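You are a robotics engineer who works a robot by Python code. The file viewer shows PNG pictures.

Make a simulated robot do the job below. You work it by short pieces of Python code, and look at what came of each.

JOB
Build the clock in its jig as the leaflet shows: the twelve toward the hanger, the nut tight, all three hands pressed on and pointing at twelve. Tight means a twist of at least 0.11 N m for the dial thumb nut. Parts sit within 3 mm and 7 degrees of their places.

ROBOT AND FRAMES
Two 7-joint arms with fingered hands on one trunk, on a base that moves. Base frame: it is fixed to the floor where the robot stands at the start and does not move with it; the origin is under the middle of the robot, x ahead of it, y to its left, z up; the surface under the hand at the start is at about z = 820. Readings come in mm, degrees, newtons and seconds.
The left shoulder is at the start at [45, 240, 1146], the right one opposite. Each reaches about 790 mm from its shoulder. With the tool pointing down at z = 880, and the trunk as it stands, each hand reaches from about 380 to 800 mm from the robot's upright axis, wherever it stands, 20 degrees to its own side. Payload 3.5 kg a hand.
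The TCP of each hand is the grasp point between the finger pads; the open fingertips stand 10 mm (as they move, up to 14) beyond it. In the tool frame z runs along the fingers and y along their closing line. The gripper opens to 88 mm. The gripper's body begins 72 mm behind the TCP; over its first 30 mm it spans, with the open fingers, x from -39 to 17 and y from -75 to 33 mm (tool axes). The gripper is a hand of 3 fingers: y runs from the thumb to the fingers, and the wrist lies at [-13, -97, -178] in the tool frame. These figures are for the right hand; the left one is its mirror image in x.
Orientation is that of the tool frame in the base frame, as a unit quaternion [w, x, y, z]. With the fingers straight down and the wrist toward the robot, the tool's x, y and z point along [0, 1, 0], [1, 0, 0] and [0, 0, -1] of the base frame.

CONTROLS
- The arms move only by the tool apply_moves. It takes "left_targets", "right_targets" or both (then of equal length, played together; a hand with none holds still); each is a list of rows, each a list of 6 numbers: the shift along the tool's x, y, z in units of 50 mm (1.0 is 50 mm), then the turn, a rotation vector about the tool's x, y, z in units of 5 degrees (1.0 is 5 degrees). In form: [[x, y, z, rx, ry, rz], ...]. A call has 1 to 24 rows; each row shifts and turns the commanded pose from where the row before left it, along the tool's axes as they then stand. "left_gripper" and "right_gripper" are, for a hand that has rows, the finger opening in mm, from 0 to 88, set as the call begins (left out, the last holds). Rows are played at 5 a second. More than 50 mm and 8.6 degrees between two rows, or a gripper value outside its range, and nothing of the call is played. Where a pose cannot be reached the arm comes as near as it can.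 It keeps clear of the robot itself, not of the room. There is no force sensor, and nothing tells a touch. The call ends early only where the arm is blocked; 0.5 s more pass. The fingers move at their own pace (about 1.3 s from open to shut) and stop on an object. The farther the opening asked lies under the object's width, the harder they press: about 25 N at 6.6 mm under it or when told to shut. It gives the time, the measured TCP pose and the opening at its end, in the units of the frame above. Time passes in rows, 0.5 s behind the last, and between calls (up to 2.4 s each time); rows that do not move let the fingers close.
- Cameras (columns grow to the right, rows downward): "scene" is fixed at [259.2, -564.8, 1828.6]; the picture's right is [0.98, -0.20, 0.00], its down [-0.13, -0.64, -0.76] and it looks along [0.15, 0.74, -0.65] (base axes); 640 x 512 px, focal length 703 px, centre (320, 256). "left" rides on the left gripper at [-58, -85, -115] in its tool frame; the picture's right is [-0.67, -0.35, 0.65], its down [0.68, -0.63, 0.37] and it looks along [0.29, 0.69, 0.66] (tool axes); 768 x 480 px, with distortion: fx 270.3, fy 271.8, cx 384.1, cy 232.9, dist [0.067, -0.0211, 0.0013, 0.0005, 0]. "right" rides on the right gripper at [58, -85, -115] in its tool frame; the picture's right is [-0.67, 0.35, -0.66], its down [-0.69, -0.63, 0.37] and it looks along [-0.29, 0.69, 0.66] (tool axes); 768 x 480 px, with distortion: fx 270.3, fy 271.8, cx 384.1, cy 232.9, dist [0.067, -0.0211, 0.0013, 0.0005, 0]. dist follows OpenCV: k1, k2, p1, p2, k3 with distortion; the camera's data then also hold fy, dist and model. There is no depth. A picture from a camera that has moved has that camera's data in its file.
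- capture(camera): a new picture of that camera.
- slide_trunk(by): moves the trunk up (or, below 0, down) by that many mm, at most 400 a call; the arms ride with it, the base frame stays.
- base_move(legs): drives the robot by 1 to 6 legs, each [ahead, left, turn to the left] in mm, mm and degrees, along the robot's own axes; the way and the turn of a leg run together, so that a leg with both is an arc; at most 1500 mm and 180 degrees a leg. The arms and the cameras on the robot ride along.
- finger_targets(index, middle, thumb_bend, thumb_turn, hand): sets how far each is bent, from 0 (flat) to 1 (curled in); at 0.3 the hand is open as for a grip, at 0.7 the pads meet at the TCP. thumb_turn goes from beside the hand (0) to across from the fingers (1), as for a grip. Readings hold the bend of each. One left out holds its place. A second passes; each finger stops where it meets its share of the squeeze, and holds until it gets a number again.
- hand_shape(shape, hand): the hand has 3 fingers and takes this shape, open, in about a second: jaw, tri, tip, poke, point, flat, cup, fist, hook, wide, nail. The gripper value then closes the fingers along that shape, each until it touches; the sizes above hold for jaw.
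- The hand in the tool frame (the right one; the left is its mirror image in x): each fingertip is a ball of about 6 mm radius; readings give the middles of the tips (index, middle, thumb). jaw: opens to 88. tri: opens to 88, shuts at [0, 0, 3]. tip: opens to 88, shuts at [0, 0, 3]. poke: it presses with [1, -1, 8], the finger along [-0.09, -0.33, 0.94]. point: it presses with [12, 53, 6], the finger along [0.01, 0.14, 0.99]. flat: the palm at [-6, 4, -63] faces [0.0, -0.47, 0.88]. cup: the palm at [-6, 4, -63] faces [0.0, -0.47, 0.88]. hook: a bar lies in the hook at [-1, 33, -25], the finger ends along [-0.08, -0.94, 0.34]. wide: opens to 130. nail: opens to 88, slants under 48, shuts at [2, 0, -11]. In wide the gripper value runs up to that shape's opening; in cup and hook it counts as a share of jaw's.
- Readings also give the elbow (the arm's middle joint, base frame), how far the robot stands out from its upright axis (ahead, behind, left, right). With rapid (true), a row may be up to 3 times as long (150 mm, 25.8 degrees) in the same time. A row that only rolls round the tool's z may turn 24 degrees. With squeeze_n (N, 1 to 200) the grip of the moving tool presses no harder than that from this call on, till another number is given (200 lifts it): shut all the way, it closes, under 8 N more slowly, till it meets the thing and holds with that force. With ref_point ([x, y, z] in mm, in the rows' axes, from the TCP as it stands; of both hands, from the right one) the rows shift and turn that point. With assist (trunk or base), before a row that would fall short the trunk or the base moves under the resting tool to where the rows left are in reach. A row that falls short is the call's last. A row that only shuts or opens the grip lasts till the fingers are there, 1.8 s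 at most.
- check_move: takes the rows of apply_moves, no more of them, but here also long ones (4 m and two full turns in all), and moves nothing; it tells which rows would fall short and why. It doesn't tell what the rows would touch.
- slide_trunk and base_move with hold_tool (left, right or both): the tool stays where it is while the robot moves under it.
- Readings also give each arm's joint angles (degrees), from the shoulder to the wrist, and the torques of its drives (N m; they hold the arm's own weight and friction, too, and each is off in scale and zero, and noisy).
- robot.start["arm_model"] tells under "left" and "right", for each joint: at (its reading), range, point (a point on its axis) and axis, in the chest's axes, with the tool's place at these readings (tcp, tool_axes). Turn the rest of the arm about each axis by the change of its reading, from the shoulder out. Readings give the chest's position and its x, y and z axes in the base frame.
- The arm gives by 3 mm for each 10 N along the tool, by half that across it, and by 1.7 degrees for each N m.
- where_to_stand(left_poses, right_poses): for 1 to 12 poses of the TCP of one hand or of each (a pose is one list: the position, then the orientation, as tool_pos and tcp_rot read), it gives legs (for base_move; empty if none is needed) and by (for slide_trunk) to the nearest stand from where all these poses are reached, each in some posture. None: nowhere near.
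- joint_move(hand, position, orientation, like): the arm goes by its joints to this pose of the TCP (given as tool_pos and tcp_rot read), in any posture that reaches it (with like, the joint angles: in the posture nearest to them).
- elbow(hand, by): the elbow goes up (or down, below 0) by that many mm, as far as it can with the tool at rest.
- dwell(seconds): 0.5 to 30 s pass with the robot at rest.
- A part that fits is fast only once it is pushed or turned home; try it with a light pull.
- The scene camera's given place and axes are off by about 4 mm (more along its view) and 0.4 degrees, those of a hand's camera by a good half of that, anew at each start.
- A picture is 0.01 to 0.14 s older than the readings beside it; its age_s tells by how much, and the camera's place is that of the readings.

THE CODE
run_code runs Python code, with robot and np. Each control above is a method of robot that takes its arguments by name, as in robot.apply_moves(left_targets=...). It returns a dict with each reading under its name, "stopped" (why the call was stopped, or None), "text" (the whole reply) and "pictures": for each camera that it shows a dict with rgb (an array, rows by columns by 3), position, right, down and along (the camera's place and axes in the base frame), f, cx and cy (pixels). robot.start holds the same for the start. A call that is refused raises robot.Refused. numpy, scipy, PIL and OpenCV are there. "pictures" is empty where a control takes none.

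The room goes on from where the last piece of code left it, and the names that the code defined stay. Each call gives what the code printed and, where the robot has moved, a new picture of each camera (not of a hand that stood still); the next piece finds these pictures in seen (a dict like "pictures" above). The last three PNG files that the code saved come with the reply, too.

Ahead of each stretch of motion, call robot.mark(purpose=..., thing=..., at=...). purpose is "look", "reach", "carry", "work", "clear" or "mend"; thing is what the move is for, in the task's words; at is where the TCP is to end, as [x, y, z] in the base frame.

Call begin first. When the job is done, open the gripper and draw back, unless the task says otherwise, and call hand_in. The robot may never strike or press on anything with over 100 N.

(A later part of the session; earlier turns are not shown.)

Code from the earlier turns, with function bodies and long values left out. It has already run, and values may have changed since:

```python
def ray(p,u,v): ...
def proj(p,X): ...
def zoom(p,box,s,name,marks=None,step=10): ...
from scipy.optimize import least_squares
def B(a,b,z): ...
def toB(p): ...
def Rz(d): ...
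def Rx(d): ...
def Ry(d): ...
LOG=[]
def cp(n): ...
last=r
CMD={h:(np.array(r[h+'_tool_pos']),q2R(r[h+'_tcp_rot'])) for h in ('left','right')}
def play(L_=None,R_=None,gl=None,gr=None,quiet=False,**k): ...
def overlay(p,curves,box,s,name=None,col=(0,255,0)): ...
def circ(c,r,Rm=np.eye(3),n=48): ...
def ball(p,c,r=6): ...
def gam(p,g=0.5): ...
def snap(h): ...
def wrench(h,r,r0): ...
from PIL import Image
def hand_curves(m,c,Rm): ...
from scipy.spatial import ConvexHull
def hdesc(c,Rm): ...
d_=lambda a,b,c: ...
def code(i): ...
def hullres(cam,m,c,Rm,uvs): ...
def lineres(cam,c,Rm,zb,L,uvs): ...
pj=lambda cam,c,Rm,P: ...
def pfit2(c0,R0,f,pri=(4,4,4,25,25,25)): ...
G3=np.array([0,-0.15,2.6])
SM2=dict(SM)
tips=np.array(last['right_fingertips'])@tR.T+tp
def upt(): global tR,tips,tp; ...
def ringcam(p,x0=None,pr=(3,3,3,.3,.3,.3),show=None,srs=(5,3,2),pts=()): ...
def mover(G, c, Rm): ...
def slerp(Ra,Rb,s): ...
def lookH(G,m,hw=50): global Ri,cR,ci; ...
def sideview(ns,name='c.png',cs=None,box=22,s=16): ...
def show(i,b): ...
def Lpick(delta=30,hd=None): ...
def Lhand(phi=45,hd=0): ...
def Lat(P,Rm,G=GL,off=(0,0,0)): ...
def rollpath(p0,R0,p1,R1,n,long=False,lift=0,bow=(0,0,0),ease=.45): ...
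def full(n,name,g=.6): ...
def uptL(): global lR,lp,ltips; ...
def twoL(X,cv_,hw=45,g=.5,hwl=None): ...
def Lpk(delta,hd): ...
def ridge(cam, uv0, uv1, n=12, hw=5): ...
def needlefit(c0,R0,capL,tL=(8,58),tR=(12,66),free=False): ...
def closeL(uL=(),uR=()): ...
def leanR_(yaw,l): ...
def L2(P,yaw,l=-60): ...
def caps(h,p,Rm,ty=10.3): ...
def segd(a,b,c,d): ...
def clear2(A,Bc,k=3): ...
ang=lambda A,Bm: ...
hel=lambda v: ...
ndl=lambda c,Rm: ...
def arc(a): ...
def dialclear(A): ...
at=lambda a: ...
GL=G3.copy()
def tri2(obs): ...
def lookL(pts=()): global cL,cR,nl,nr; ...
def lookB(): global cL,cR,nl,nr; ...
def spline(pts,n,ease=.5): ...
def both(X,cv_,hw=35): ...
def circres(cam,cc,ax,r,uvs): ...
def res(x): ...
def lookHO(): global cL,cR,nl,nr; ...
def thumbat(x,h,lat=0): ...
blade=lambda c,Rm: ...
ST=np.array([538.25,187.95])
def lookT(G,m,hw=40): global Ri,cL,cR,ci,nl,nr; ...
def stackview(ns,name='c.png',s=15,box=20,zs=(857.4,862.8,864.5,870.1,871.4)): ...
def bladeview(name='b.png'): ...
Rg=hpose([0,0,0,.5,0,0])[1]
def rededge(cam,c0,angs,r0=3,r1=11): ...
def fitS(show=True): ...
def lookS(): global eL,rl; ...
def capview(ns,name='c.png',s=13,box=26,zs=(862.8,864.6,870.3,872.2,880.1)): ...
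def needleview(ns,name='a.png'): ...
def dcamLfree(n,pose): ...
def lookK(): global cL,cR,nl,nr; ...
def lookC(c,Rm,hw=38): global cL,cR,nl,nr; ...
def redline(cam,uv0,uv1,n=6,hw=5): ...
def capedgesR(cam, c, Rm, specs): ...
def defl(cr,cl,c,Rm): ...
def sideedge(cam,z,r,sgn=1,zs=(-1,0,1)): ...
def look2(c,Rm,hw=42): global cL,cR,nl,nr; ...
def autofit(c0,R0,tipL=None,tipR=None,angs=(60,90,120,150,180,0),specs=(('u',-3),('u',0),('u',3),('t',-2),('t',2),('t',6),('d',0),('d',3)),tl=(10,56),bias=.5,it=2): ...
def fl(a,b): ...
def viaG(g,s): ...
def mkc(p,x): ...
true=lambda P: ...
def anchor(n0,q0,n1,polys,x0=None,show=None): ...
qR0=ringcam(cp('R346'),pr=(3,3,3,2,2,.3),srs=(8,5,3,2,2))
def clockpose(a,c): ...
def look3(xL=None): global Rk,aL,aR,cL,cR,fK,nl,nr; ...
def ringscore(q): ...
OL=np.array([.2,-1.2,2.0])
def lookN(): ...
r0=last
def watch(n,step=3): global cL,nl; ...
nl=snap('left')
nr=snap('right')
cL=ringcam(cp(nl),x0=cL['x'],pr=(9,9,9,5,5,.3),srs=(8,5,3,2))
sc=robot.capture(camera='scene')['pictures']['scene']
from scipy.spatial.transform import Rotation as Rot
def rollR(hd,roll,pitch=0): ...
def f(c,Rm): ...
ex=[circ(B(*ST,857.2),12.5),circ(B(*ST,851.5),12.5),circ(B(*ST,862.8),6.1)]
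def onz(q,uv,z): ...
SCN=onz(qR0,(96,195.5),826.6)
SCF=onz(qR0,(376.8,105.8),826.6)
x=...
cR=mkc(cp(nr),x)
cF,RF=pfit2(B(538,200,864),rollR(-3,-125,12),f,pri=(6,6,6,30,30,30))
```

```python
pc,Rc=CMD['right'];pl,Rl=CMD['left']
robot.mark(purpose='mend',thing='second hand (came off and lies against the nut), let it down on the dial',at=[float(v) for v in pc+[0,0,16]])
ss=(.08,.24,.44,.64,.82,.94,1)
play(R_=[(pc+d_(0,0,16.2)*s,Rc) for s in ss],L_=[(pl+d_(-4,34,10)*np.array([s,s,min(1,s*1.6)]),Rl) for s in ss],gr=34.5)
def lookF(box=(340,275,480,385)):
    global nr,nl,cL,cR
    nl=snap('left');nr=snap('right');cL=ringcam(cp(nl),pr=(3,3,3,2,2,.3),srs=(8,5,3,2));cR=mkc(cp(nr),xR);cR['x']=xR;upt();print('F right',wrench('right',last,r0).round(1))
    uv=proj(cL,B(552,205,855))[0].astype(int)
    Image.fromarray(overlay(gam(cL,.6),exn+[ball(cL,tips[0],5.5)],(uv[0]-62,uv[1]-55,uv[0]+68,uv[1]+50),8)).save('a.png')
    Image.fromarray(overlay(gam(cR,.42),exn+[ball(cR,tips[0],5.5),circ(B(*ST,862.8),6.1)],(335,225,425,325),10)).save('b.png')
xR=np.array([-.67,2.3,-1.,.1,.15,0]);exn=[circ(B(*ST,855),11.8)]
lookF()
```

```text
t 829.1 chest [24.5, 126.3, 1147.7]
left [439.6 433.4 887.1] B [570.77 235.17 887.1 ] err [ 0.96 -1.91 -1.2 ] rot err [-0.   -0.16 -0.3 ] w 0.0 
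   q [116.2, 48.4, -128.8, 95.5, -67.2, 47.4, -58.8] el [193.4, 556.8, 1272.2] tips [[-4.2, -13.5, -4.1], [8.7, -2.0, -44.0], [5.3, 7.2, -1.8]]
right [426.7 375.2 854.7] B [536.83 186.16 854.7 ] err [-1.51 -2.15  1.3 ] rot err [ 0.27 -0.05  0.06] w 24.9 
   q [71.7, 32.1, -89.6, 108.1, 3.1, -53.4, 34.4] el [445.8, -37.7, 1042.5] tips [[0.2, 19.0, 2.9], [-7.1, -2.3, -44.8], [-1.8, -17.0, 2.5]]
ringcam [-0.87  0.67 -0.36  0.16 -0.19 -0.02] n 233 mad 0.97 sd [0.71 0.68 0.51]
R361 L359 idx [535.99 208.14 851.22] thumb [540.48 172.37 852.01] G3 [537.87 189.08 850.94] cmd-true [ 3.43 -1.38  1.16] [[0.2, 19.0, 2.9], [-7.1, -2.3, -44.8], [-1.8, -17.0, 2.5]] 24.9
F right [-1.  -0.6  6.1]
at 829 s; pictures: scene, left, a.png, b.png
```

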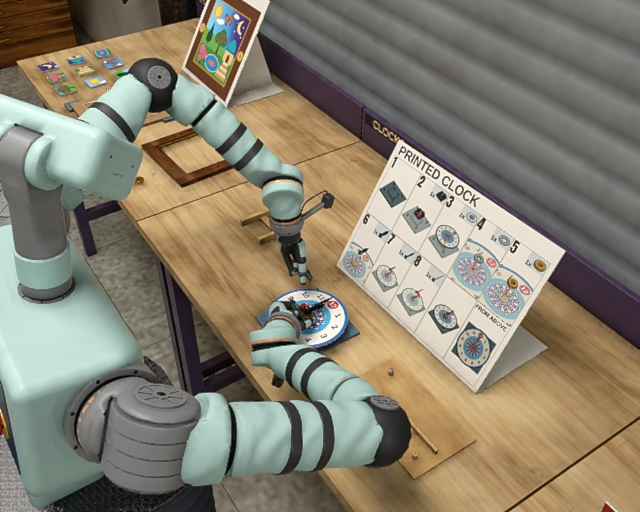

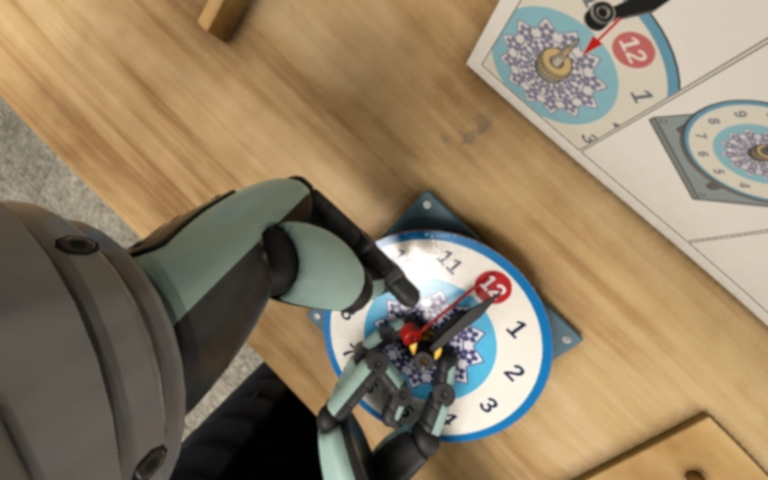

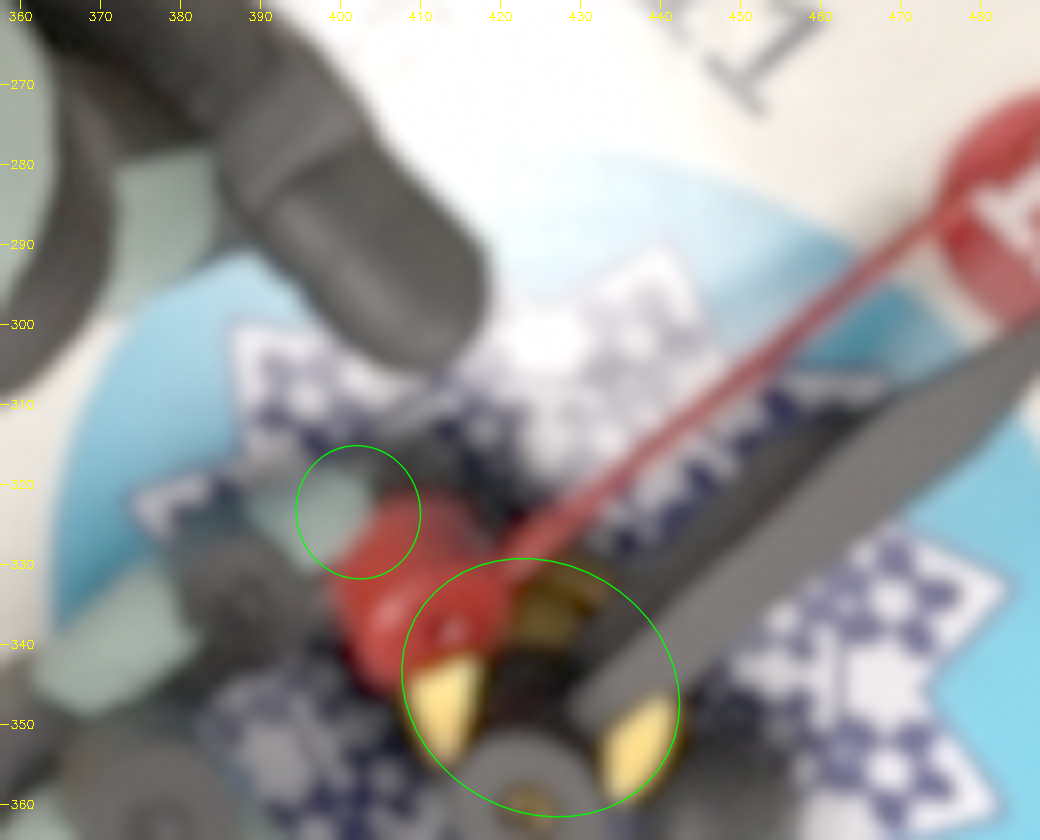

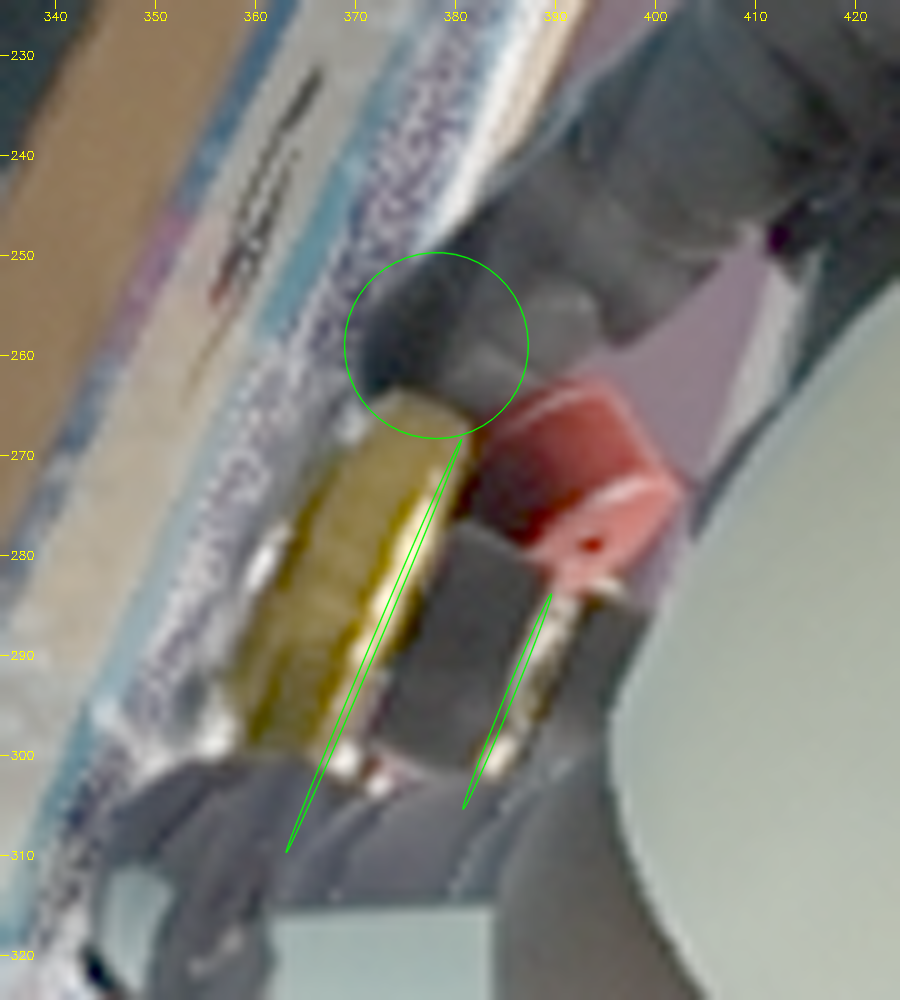

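```python
import inspect
lookF()
print(len(LOG) if 'LOG' in globals() else None)
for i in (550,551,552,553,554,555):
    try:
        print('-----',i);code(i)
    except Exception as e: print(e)
```

```text
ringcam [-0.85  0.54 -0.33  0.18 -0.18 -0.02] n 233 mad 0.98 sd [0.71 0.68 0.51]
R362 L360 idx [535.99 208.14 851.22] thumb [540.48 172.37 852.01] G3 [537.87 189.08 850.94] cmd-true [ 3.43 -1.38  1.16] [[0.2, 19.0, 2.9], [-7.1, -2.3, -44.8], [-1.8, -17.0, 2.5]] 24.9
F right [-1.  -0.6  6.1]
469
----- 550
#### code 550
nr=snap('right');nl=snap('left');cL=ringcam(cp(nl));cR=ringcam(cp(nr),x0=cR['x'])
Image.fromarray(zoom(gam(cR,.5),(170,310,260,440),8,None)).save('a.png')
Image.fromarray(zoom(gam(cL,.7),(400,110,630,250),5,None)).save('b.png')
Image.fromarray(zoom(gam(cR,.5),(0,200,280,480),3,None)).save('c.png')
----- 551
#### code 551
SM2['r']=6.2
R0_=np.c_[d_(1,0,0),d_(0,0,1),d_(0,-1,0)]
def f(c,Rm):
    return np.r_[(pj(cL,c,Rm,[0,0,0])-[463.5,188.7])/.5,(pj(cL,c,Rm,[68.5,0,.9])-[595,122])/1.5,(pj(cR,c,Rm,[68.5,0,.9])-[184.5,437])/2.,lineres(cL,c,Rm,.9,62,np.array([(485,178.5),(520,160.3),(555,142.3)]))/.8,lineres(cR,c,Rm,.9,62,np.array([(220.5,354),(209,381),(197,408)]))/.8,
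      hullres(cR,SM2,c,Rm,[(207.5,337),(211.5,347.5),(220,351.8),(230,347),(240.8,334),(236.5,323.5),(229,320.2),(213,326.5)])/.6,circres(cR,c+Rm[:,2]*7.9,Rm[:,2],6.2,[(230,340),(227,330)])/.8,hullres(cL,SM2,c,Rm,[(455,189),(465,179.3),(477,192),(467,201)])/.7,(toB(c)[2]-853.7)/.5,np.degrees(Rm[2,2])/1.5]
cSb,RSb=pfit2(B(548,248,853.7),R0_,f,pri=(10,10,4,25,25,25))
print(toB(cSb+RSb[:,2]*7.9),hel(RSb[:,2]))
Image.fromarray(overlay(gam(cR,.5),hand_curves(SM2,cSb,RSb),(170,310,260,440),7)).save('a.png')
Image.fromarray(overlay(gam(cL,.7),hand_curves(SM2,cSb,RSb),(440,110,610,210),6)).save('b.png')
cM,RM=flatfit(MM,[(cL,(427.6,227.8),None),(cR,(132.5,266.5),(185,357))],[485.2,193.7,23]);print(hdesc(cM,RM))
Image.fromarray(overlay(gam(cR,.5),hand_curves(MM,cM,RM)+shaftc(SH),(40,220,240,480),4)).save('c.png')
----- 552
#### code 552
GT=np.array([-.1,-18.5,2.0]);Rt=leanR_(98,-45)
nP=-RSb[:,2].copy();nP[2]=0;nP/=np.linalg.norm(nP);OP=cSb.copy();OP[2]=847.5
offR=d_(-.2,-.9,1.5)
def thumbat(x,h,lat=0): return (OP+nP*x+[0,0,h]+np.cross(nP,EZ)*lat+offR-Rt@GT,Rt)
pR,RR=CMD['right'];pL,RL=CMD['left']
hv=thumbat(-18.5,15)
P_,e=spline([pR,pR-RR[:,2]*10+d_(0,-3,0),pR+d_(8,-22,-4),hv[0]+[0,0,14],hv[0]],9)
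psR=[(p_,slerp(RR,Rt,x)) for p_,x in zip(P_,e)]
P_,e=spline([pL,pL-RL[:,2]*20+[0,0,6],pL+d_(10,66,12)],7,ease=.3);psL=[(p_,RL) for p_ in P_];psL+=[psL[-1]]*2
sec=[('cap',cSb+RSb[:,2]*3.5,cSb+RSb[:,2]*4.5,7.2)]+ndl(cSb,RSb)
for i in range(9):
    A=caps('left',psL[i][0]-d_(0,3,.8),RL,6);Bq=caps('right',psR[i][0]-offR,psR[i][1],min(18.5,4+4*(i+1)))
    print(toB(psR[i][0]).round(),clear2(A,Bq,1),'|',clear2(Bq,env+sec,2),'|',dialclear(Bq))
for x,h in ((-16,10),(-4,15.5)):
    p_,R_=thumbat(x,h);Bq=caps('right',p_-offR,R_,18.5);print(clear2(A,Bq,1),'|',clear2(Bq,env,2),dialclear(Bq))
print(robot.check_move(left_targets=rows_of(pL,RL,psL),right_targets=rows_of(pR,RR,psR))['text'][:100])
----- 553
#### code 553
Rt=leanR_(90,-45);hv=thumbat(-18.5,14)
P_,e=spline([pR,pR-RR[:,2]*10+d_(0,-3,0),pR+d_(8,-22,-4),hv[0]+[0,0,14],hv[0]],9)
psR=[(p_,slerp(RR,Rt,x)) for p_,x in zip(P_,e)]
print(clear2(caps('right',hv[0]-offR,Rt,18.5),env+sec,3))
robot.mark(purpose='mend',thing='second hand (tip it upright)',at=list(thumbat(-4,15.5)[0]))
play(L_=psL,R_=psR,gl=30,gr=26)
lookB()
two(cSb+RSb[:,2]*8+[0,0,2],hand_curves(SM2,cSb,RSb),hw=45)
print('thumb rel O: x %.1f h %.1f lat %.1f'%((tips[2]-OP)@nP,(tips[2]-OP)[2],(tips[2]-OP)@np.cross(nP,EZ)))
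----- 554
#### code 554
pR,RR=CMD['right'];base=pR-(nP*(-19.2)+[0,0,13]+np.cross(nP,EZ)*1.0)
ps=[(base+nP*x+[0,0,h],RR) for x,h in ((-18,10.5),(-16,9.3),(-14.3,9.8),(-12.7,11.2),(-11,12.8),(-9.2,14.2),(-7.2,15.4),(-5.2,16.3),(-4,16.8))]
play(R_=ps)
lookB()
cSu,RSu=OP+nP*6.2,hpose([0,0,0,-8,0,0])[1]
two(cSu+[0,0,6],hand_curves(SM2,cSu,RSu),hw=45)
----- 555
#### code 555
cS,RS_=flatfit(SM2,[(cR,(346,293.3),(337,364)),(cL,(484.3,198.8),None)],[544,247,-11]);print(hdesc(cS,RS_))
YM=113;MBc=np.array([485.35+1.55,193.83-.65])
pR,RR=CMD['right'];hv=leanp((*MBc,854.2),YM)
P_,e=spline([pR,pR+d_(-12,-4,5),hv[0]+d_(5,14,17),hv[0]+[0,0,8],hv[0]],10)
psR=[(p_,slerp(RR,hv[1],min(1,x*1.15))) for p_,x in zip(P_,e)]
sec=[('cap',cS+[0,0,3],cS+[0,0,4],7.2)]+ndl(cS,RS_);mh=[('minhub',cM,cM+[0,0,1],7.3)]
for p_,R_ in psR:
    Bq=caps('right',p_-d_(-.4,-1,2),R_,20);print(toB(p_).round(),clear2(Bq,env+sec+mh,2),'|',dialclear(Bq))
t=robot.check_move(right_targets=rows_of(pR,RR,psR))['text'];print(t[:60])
at 829 s; pictures: a.png, b.png
```

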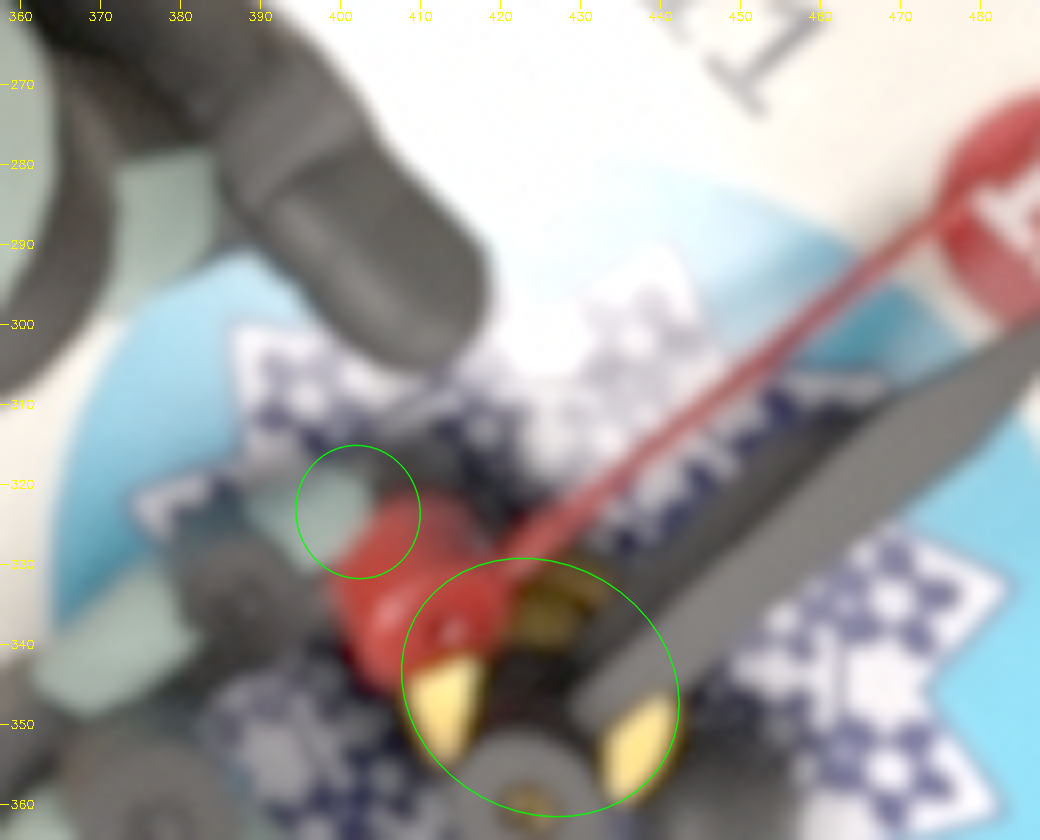

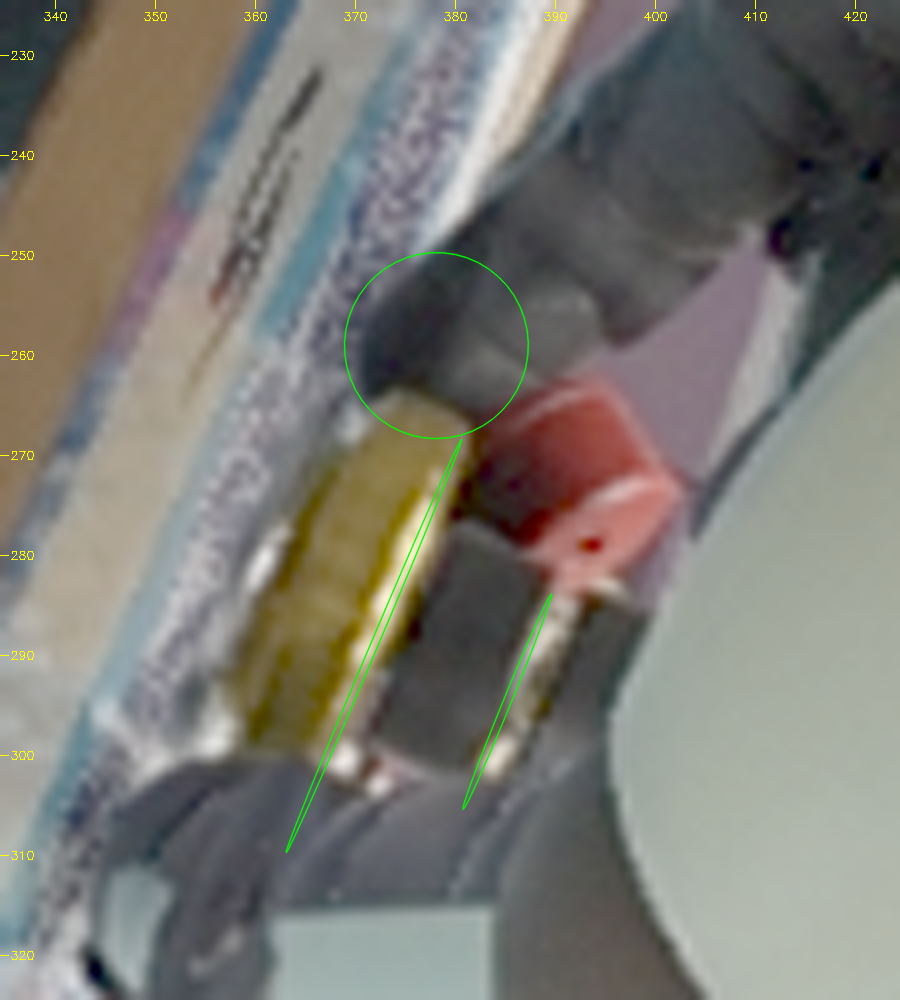

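```python
Image.fromarray(gam(cL,.7)['rgb'] if isinstance(gam(cL,.7),dict) else gam(cL,.7)).resize((1152,720)).save('a.png')
Image.fromarray(gam(cR,.6)['rgb'] if isinstance(gam(cR,.6),dict) else gam(cR,.6)).resize((1152,720)).save('b.png')
print(last['text'])
print(SM2, hdesc(cF,RF), G3, GL, OL)
```

```text
t: 829.1
left_tool_pos: [439.6, 433.4, 887.1]
left_tcp_rot: [0.074, -0.175, 0.907, -0.376]
left_gripper_width: 0.0
left_shape: tip
left_bend: [0.77, 0.96, 0.72, 1.0]
left_fingertips: [[-4.2, -13.5, -4.1], [8.7, -2.0, -44.0], [5.3, 7.2, -1.8]]
left_joint angles: [116.2, 48.4, -128.8, 95.5, -67.2, 47.4, -58.8]
left_joint torques: [13.17, 2.36, 3.93, -1.92, 0.03, 0.01, -0.02]
left_elbow: [193.4, 556.8, 1272.2]
right_tool_pos: [426.7, 375.2, 854.7]
right_tcp_rot: [0.483, -0.204, 0.841, 0.135]
right_gripper_width: 24.9
right_shape: tip
right_bend: [0.58, 0.97, 0.58, 1.0]
right_fingertips: [[0.2, 19.0, 2.9], [-7.1, -2.3, -44.8], [-1.8, -17.0, 2.5]]
right_joint angles: [71.7, 32.1, -89.6, 108.1, 3.1, -53.4, 34.4]
right_joint torques: [9.33, 2.19, 4.93, 0.38, 0.5, 0.04, 0.19]
right_elbow: [445.8, -37.7, 1042.5]
left joints allow a turn about the tool's z of: [30.0, -300.0]
right joints allow a turn about the tool's z of: [100.0, -60.0]
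trunk travel left (down, up): [-225.0, 229.0]
robot x, y, heading: [11.0, 123.9, 22.3]
stands out: [592.0, 262.0, 407.0, 373.0]
chest position: [24.5, 126.3, 1147.7]
chest axes: [[0.9151, 0.3773, -0.1423], [-0.3811, 0.9245, -0.0001], [0.1315, 0.0543, 0.9898]]
{'r': 6.2, 'h': 7.9, 'rh': 1.1, 'bl': [(6.0, 0.8), (46, 1.2), (68.5, 0)], 'zb': np.float64(0.9418392580990921), 'th': 0.8} foot [538.51 199.55 863.02] heading -5.6 blade rise -12.4 axis [-0.12  0.58 -0.8 ] [ 0.   -0.15  2.6 ] [ 0.   -0.15  2.6 ] [ 0.2 -1.2  2. ]
at 829 s; pictures: a.png, b.png
```

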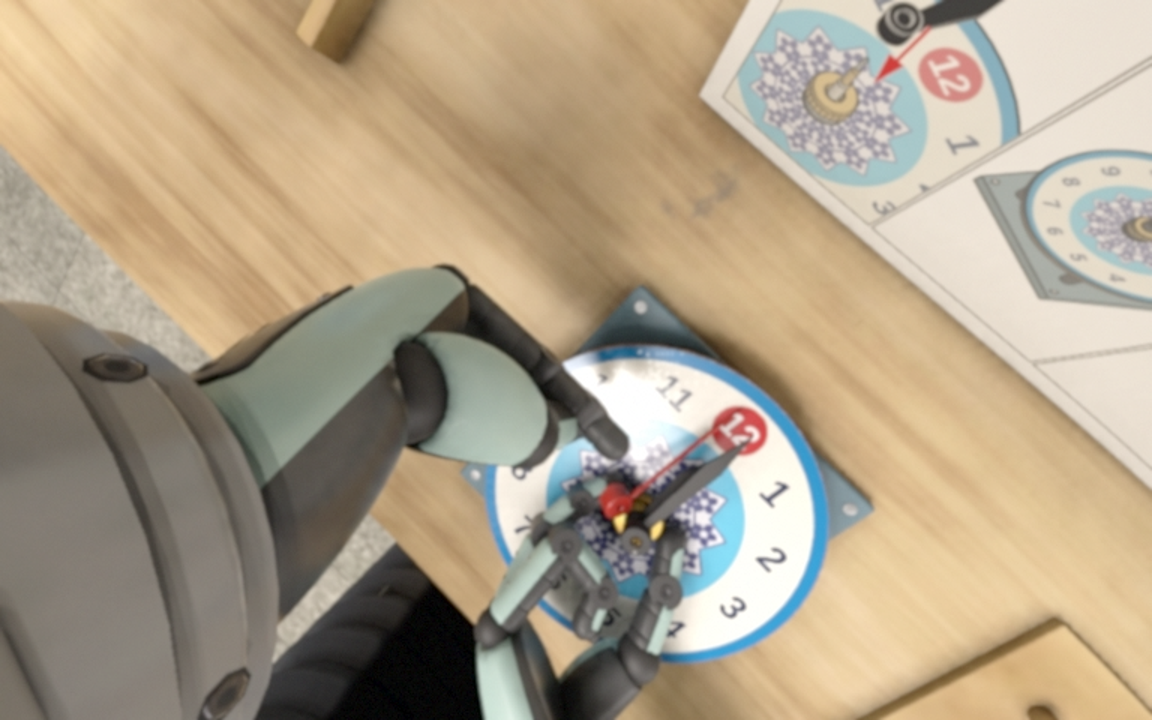

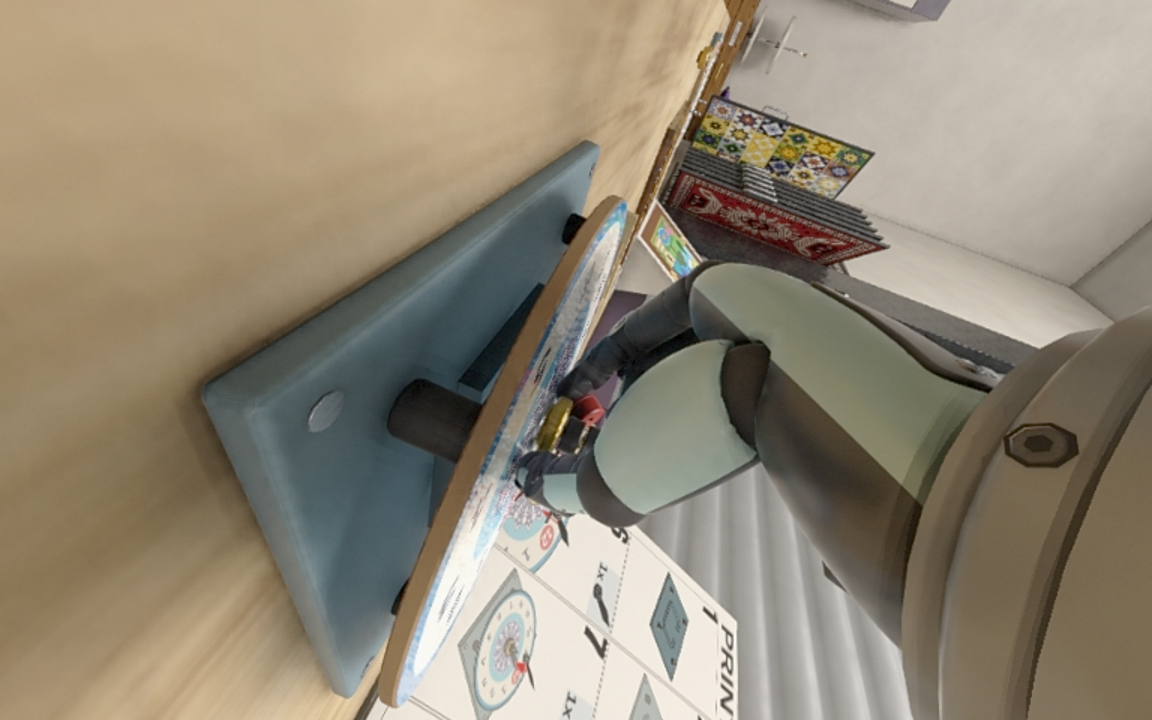

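```python
pR,RR=CMD['right'];print(toB(pR+RR@G3))
robot.mark(purpose='mend',thing='second hand (let it down on the dial)',at=list(pR+[0,0,3.3]))
play(R_=[(pR+[0,0,z],RR) for z in (.9,1.8,2.6,3.3)])
lookF()
```

```text
[541.3 187.7 852.1]
t 830.4 chest [24.9, 127.4, 1147.6]
right [427.5 375.6 856.6] B [537.73 186.23 856.6 ] err [-0.71 -1.75 -0.1 ] rot err [0.06 0.16 0.11] w 30.4 
   q [72.1, 32.2, -89.5, 108.3, 3.8, -53.5, 34.1] el [445.9, -37.5, 1043.5] tips [[-0.5, 22.2, 2.9], [-7.3, -3.6, -41.2], [-1.6, -22.9, 2.9]]
ringcam [-1.99  0.23  0.08  0.35 -0.11 -0.02] n 235 mad 1.08 sd [0.71 0.7  0.51]
R363 L361 idx [539.06 210.79 856.35] thumb [544.32 165.98 855.91] G3 [540.89 188.53 855.38] cmd-true [ 0.41 -0.83  0.02] [[-0.5, 22.2, 2.9], [-7.3, -3.6, -41.2], [-1.6, -22.9, 2.9]] 30.4
F right [-1.  -0.8  1.5]
at 831 s; pictures: scene, right, a.png, b.png
```

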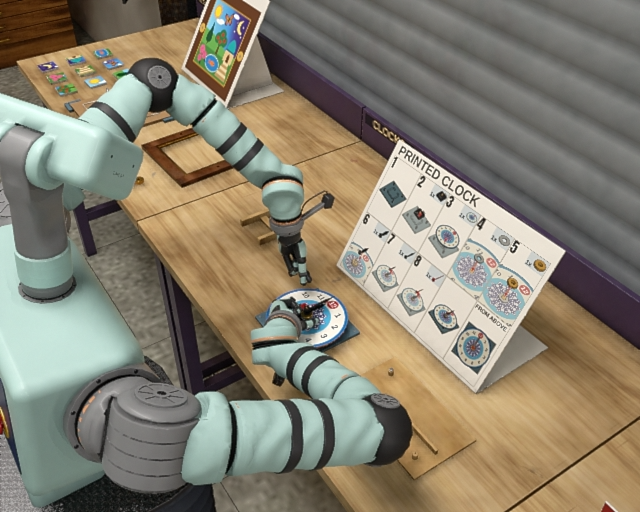

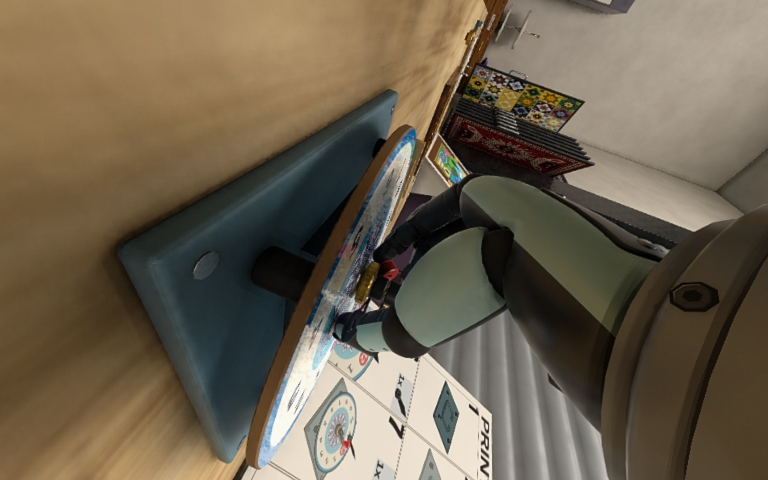

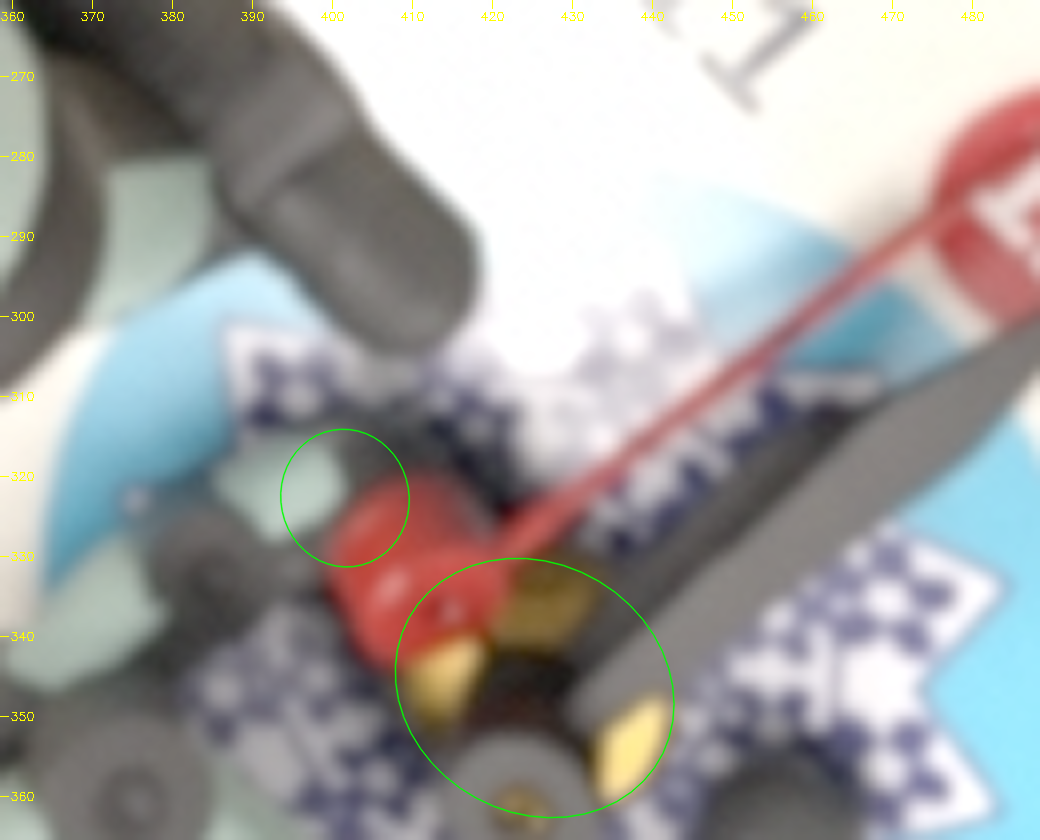

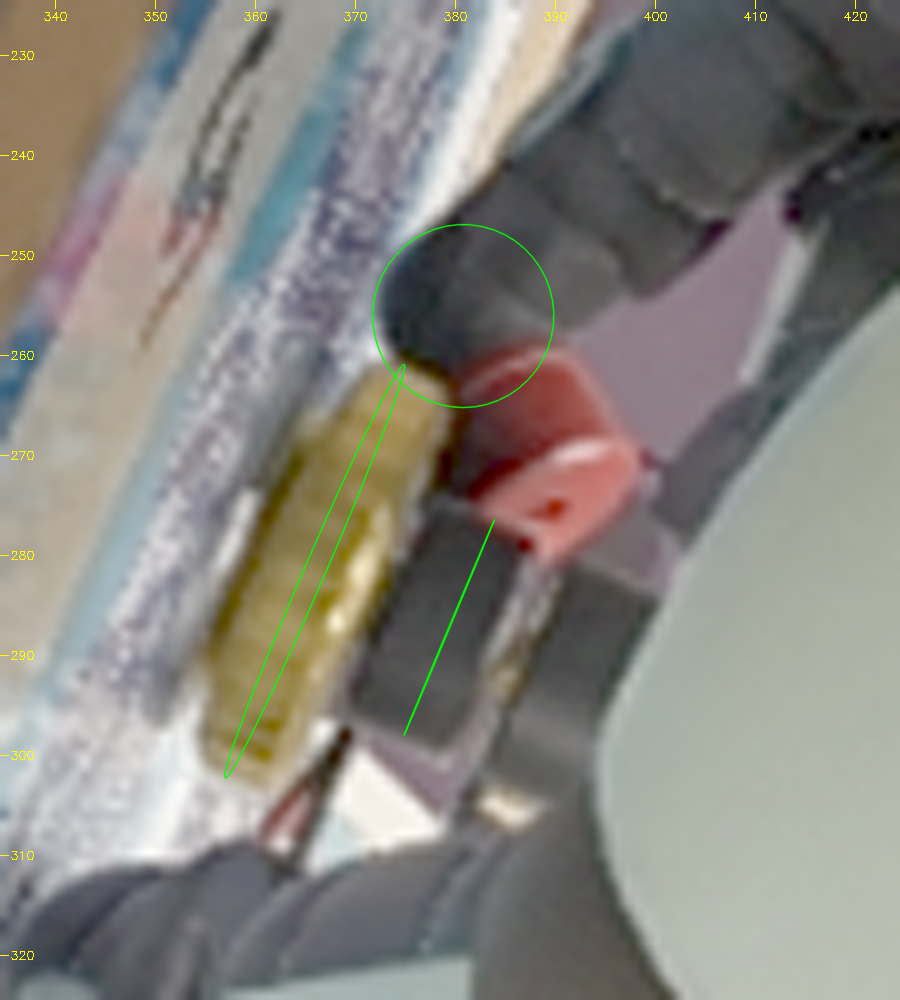

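```python
pR,RR=CMD['right']
play(R_=[(pR+[0,0,z],RR) for z in (.3,.5,.5)],gr=38.5)
lookF()
```

```text
t 832.1 chest [25.0, 127.2, 1147.6]
right [428.2 376.4 857.1] B [538.68 186.71 857.1 ] err [-0.01 -0.95 -0.1 ] rot err [ 0.03 -0.11  0.05] w 38.9 
   q [72.2, 32.2, -89.5, 108.4, 4.0, -53.6, 34.1] el [445.9, -37.5, 1043.5] tips [[-0.4, 25.8, 3.0], [-7.3, -3.6, -41.2], [-0.3, -27.7, 2.9]]
ringcam [-1.23 -0.48 -0.29  0.42  0.16 -0.01] n 225 mad 1.00 sd [0.73 0.72 0.53]
R364 L362 idx [538.6  214.48 856.03] thumb [544.1  161.29 854.46] G3 [540.79 188.63 855.14] cmd-true [ 0.51 -0.93  0.76] [[-0.4, 25.8, 3.0], [-7.3, -3.6, -41.2], [-0.3, -27.7, 2.9]] 38.9
F right [ 0.4 -0.2  1.5]
at 832 s; pictures: scene, right, a.png, b.png
```

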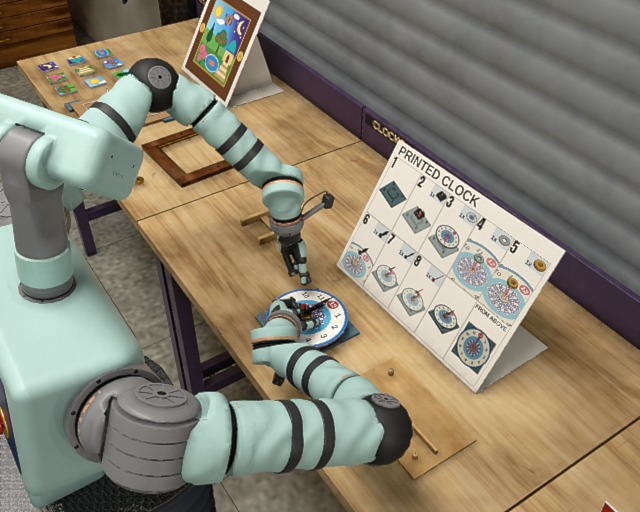

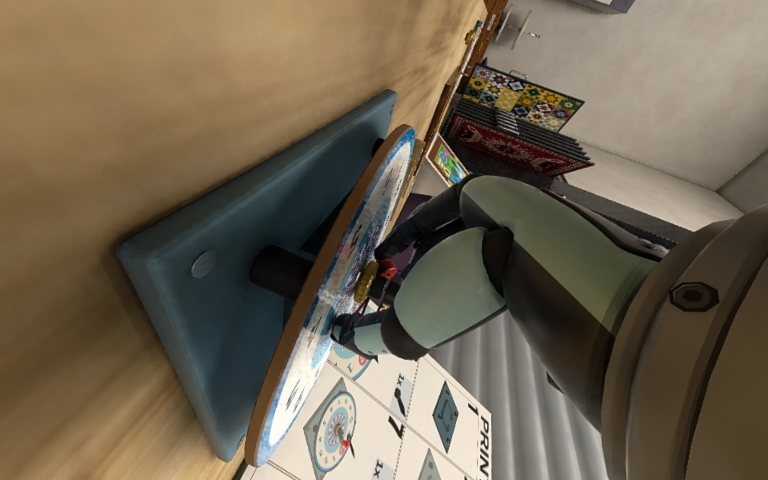

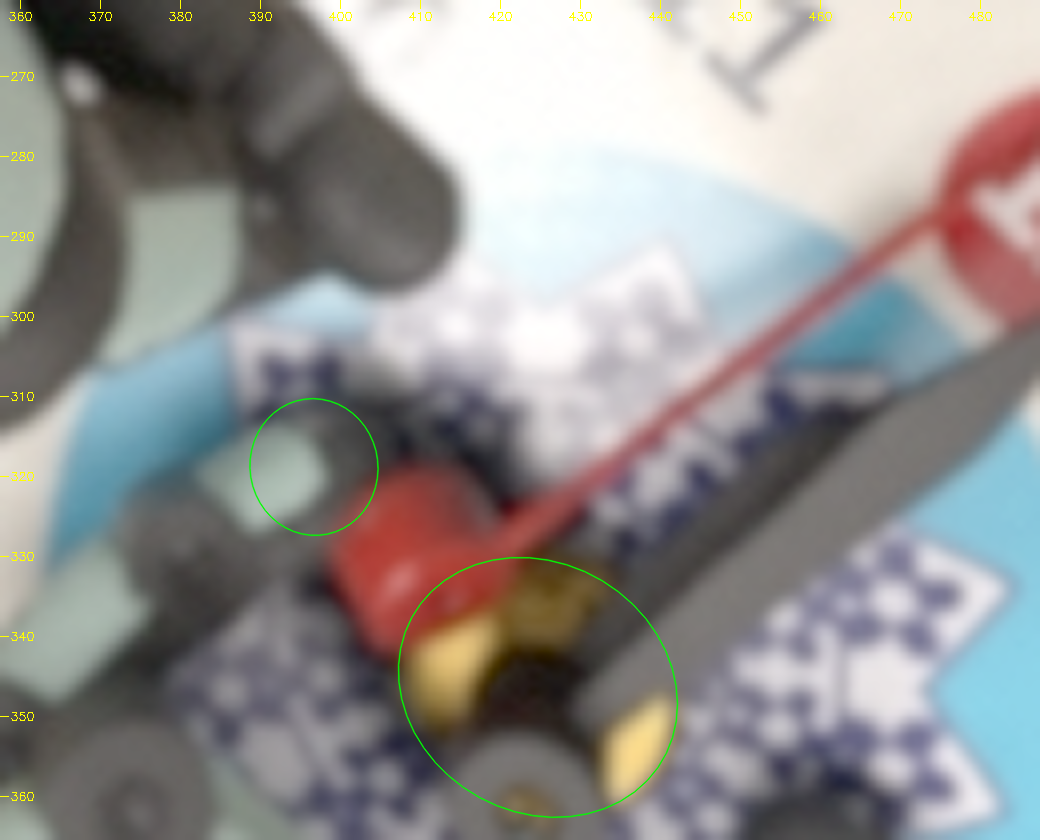

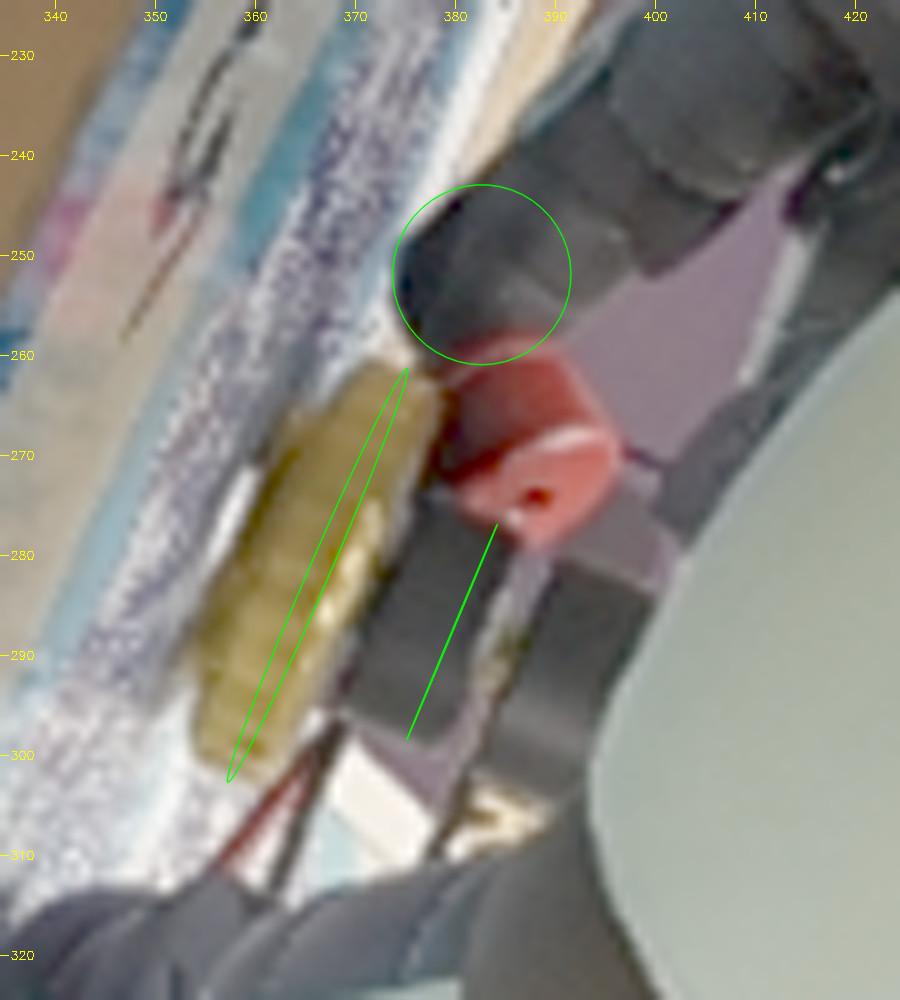

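```python
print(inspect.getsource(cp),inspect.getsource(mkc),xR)
def cylres(cam,cc,r,z0,z1,uvs):
    t=np.linspace(0,2*np.pi,72,endpoint=False);P_=np.array([B(cc[0]+r*np.cos(a),cc[1]+r*np.sin(a),z) for a in t for z in (z0,z1)])
    E=ConvexHull(proj(cam,P_)).equations;return np.array([(E[:,:2]@np.array(u)+E[:,2]).max() for u in uvs])
def anchR(p,obs,x0):
    def res(x):
        q=mkc(p,x);return np.concatenate([(x-x0)/np.array([3,3,3,.3,.3,.3])]+[cylres(q,ST,r,z0,z1,u)/.5 for r,z0,z1,u in obs])
    s=least_squares(res,x0,loss='soft_l1');print(s.x.round(2),s.fun[6:].round(1));q=mkc(p,s.x);q['x']=s.x;return q
cR=anchR(cp(nr),[(12,849,855,[(372,260.5),(356,282),(362,271),(357,301),(370,288)]),(6.1,864.65,870.3,[(394,282),(386,290),(385.5,303.5)])],xR);upt()
def f(c,Rm):
    return np.r_[(pj(cR,c,Rm,[0,0,0])-[388,274.2])/.5,hullres(cR,SM2,c,Rm,[(396.5,269.5),(393,262.5),(387.5,257.8),(381,261),(389,279.3),(394,275.5)])/.6,circres(cR,c,Rm[:,2],6.2,[(390,267.5),(383,271.5)])/.7,
      hullres(cL,SM2,c,Rm,[(398.5,329),(403,321.8),(410,318.7),(415,320.5),(414,338.5),(406,342.3),(402,337)])/.7,lineres(cL,c,Rm,.94,62,np.array([(423,325.5),(445,309),(470,290.5)]))/.5,lineres(cR,c,Rm,.94,62,np.array([(364,301.5),(357.5,310)]))/.7,(toB(c+Rm@[68.5,0,.94])[2]-847.9)/.5]
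cF,RF=pfit2(cF,RF,f)
print('centre',toB(cF+RF[:,2]*3.95),'roll',np.degrees(np.arctan2(toB(RF[:,2])[1],toB(RF[:,2])[2])))
Image.fromarray(overlay(gam(cR,.42),exn+[ball(cR,tips[0],5.5)]+hand_curves(SM2,cF,RF),(335,225,425,325),10)).save('b.png')
Image.fromarray(overlay(gam(cL,.6),exn+[ball(cL,tips[0],5.5)]+hand_curves(SM2,cF,RF),(370,280,480,370),9)).save('a.png')
```

```text
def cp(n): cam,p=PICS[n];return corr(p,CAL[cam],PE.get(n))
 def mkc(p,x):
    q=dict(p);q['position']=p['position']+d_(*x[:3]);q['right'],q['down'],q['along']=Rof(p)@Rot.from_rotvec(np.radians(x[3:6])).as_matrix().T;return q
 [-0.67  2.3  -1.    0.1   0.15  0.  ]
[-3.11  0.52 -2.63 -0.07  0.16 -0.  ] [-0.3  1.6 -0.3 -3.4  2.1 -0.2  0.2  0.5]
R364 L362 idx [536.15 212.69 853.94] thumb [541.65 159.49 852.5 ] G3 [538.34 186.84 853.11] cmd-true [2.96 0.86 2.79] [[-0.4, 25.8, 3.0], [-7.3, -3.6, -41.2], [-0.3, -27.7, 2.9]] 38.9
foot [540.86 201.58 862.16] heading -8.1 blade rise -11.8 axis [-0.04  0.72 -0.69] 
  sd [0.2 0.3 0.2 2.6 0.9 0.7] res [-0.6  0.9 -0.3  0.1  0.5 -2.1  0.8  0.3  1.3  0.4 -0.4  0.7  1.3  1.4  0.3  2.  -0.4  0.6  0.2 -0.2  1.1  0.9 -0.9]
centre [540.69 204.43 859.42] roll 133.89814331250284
at 832 s; pictures: b.png, a.png
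```

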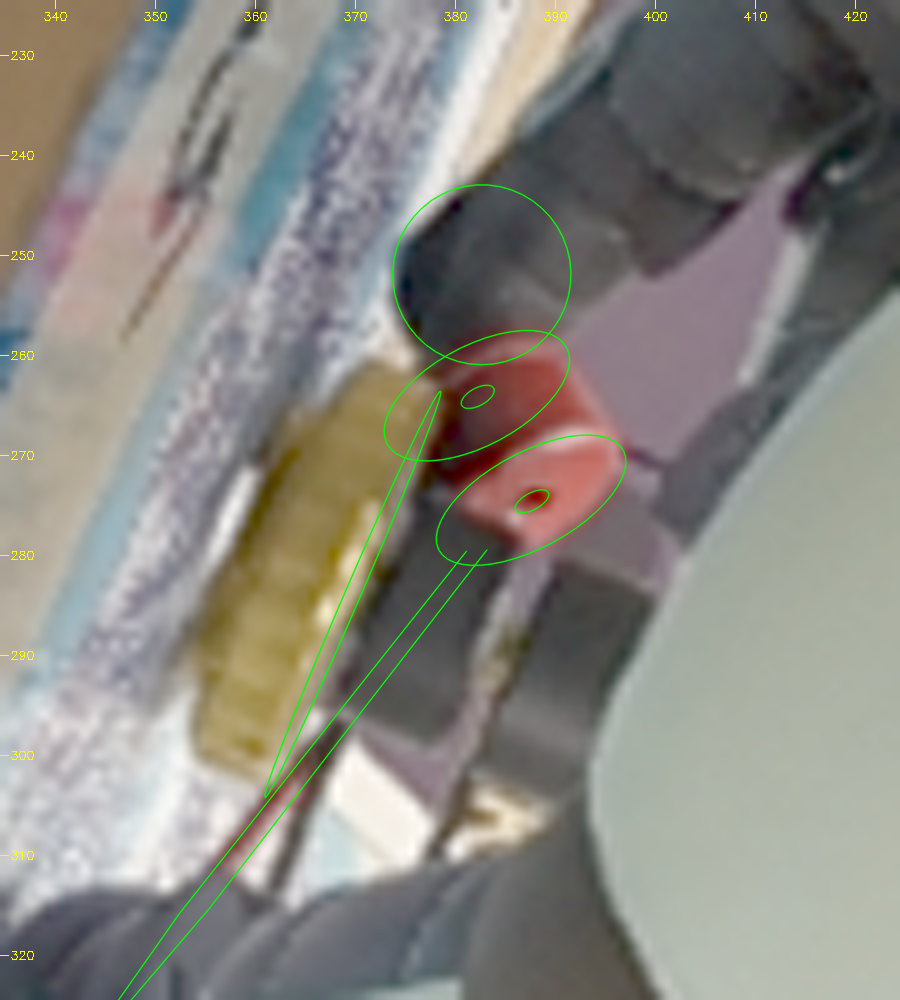

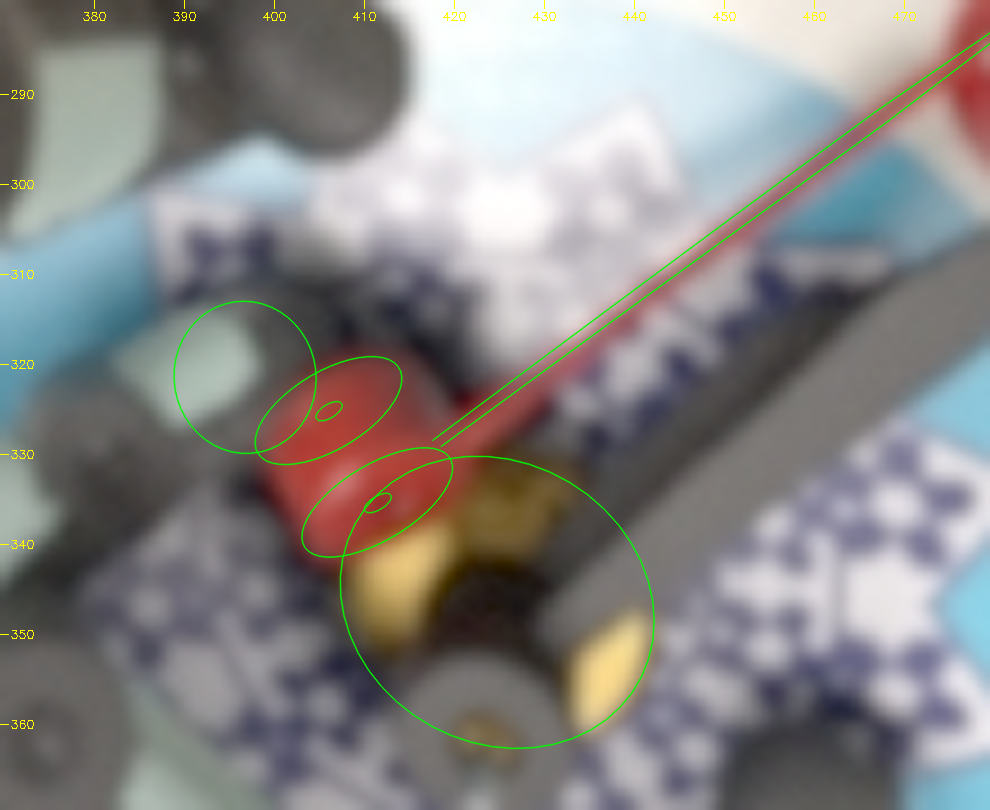

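```python
pR,RR=CMD['right'];xR=cR['x']
play(R_=[(pR+d_(.3*k,2.7*k,1.0*k),RR) for k in (.3,.65,1,1)])
lookF()
```

```text
t 835.5 chest [25.0, 127.3, 1147.6]
right [427.2 379.  855.3] B [538.73 189.49 855.3 ] err [-0.27 -0.96 -2.9 ] rot err [ 0.04  0.06 -0.06] w 37.9 
   q [72.3, 31.7, -89.4, 108.0, 4.3, -53.7, 34.0] el [443.2, -32.5, 1041.7] tips [[-0.4, 25.8, 3.0], [-7.3, -3.6, -41.2], [1.0, -26.1, 2.8]]
ringcam [-0.65 -0.66 -0.77  0.35  0.33  0.  ] n 225 mad 1.04 sd [0.74 0.71 0.55]
R365 L363 idx [537.1  215.3  854.16] thumb [541.75 163.65 851.65] G3 [539.32 189.45 853.32] cmd-true [2.28 0.95 3.58] [[-0.4, 25.8, 3.0], [-7.3, -3.6, -41.2], [1.0, -26.1, 2.8]] 37.9
F right [-1.3 -1.3  1. ]
at 836 s; pictures: scene, right, a.png, b.png
```

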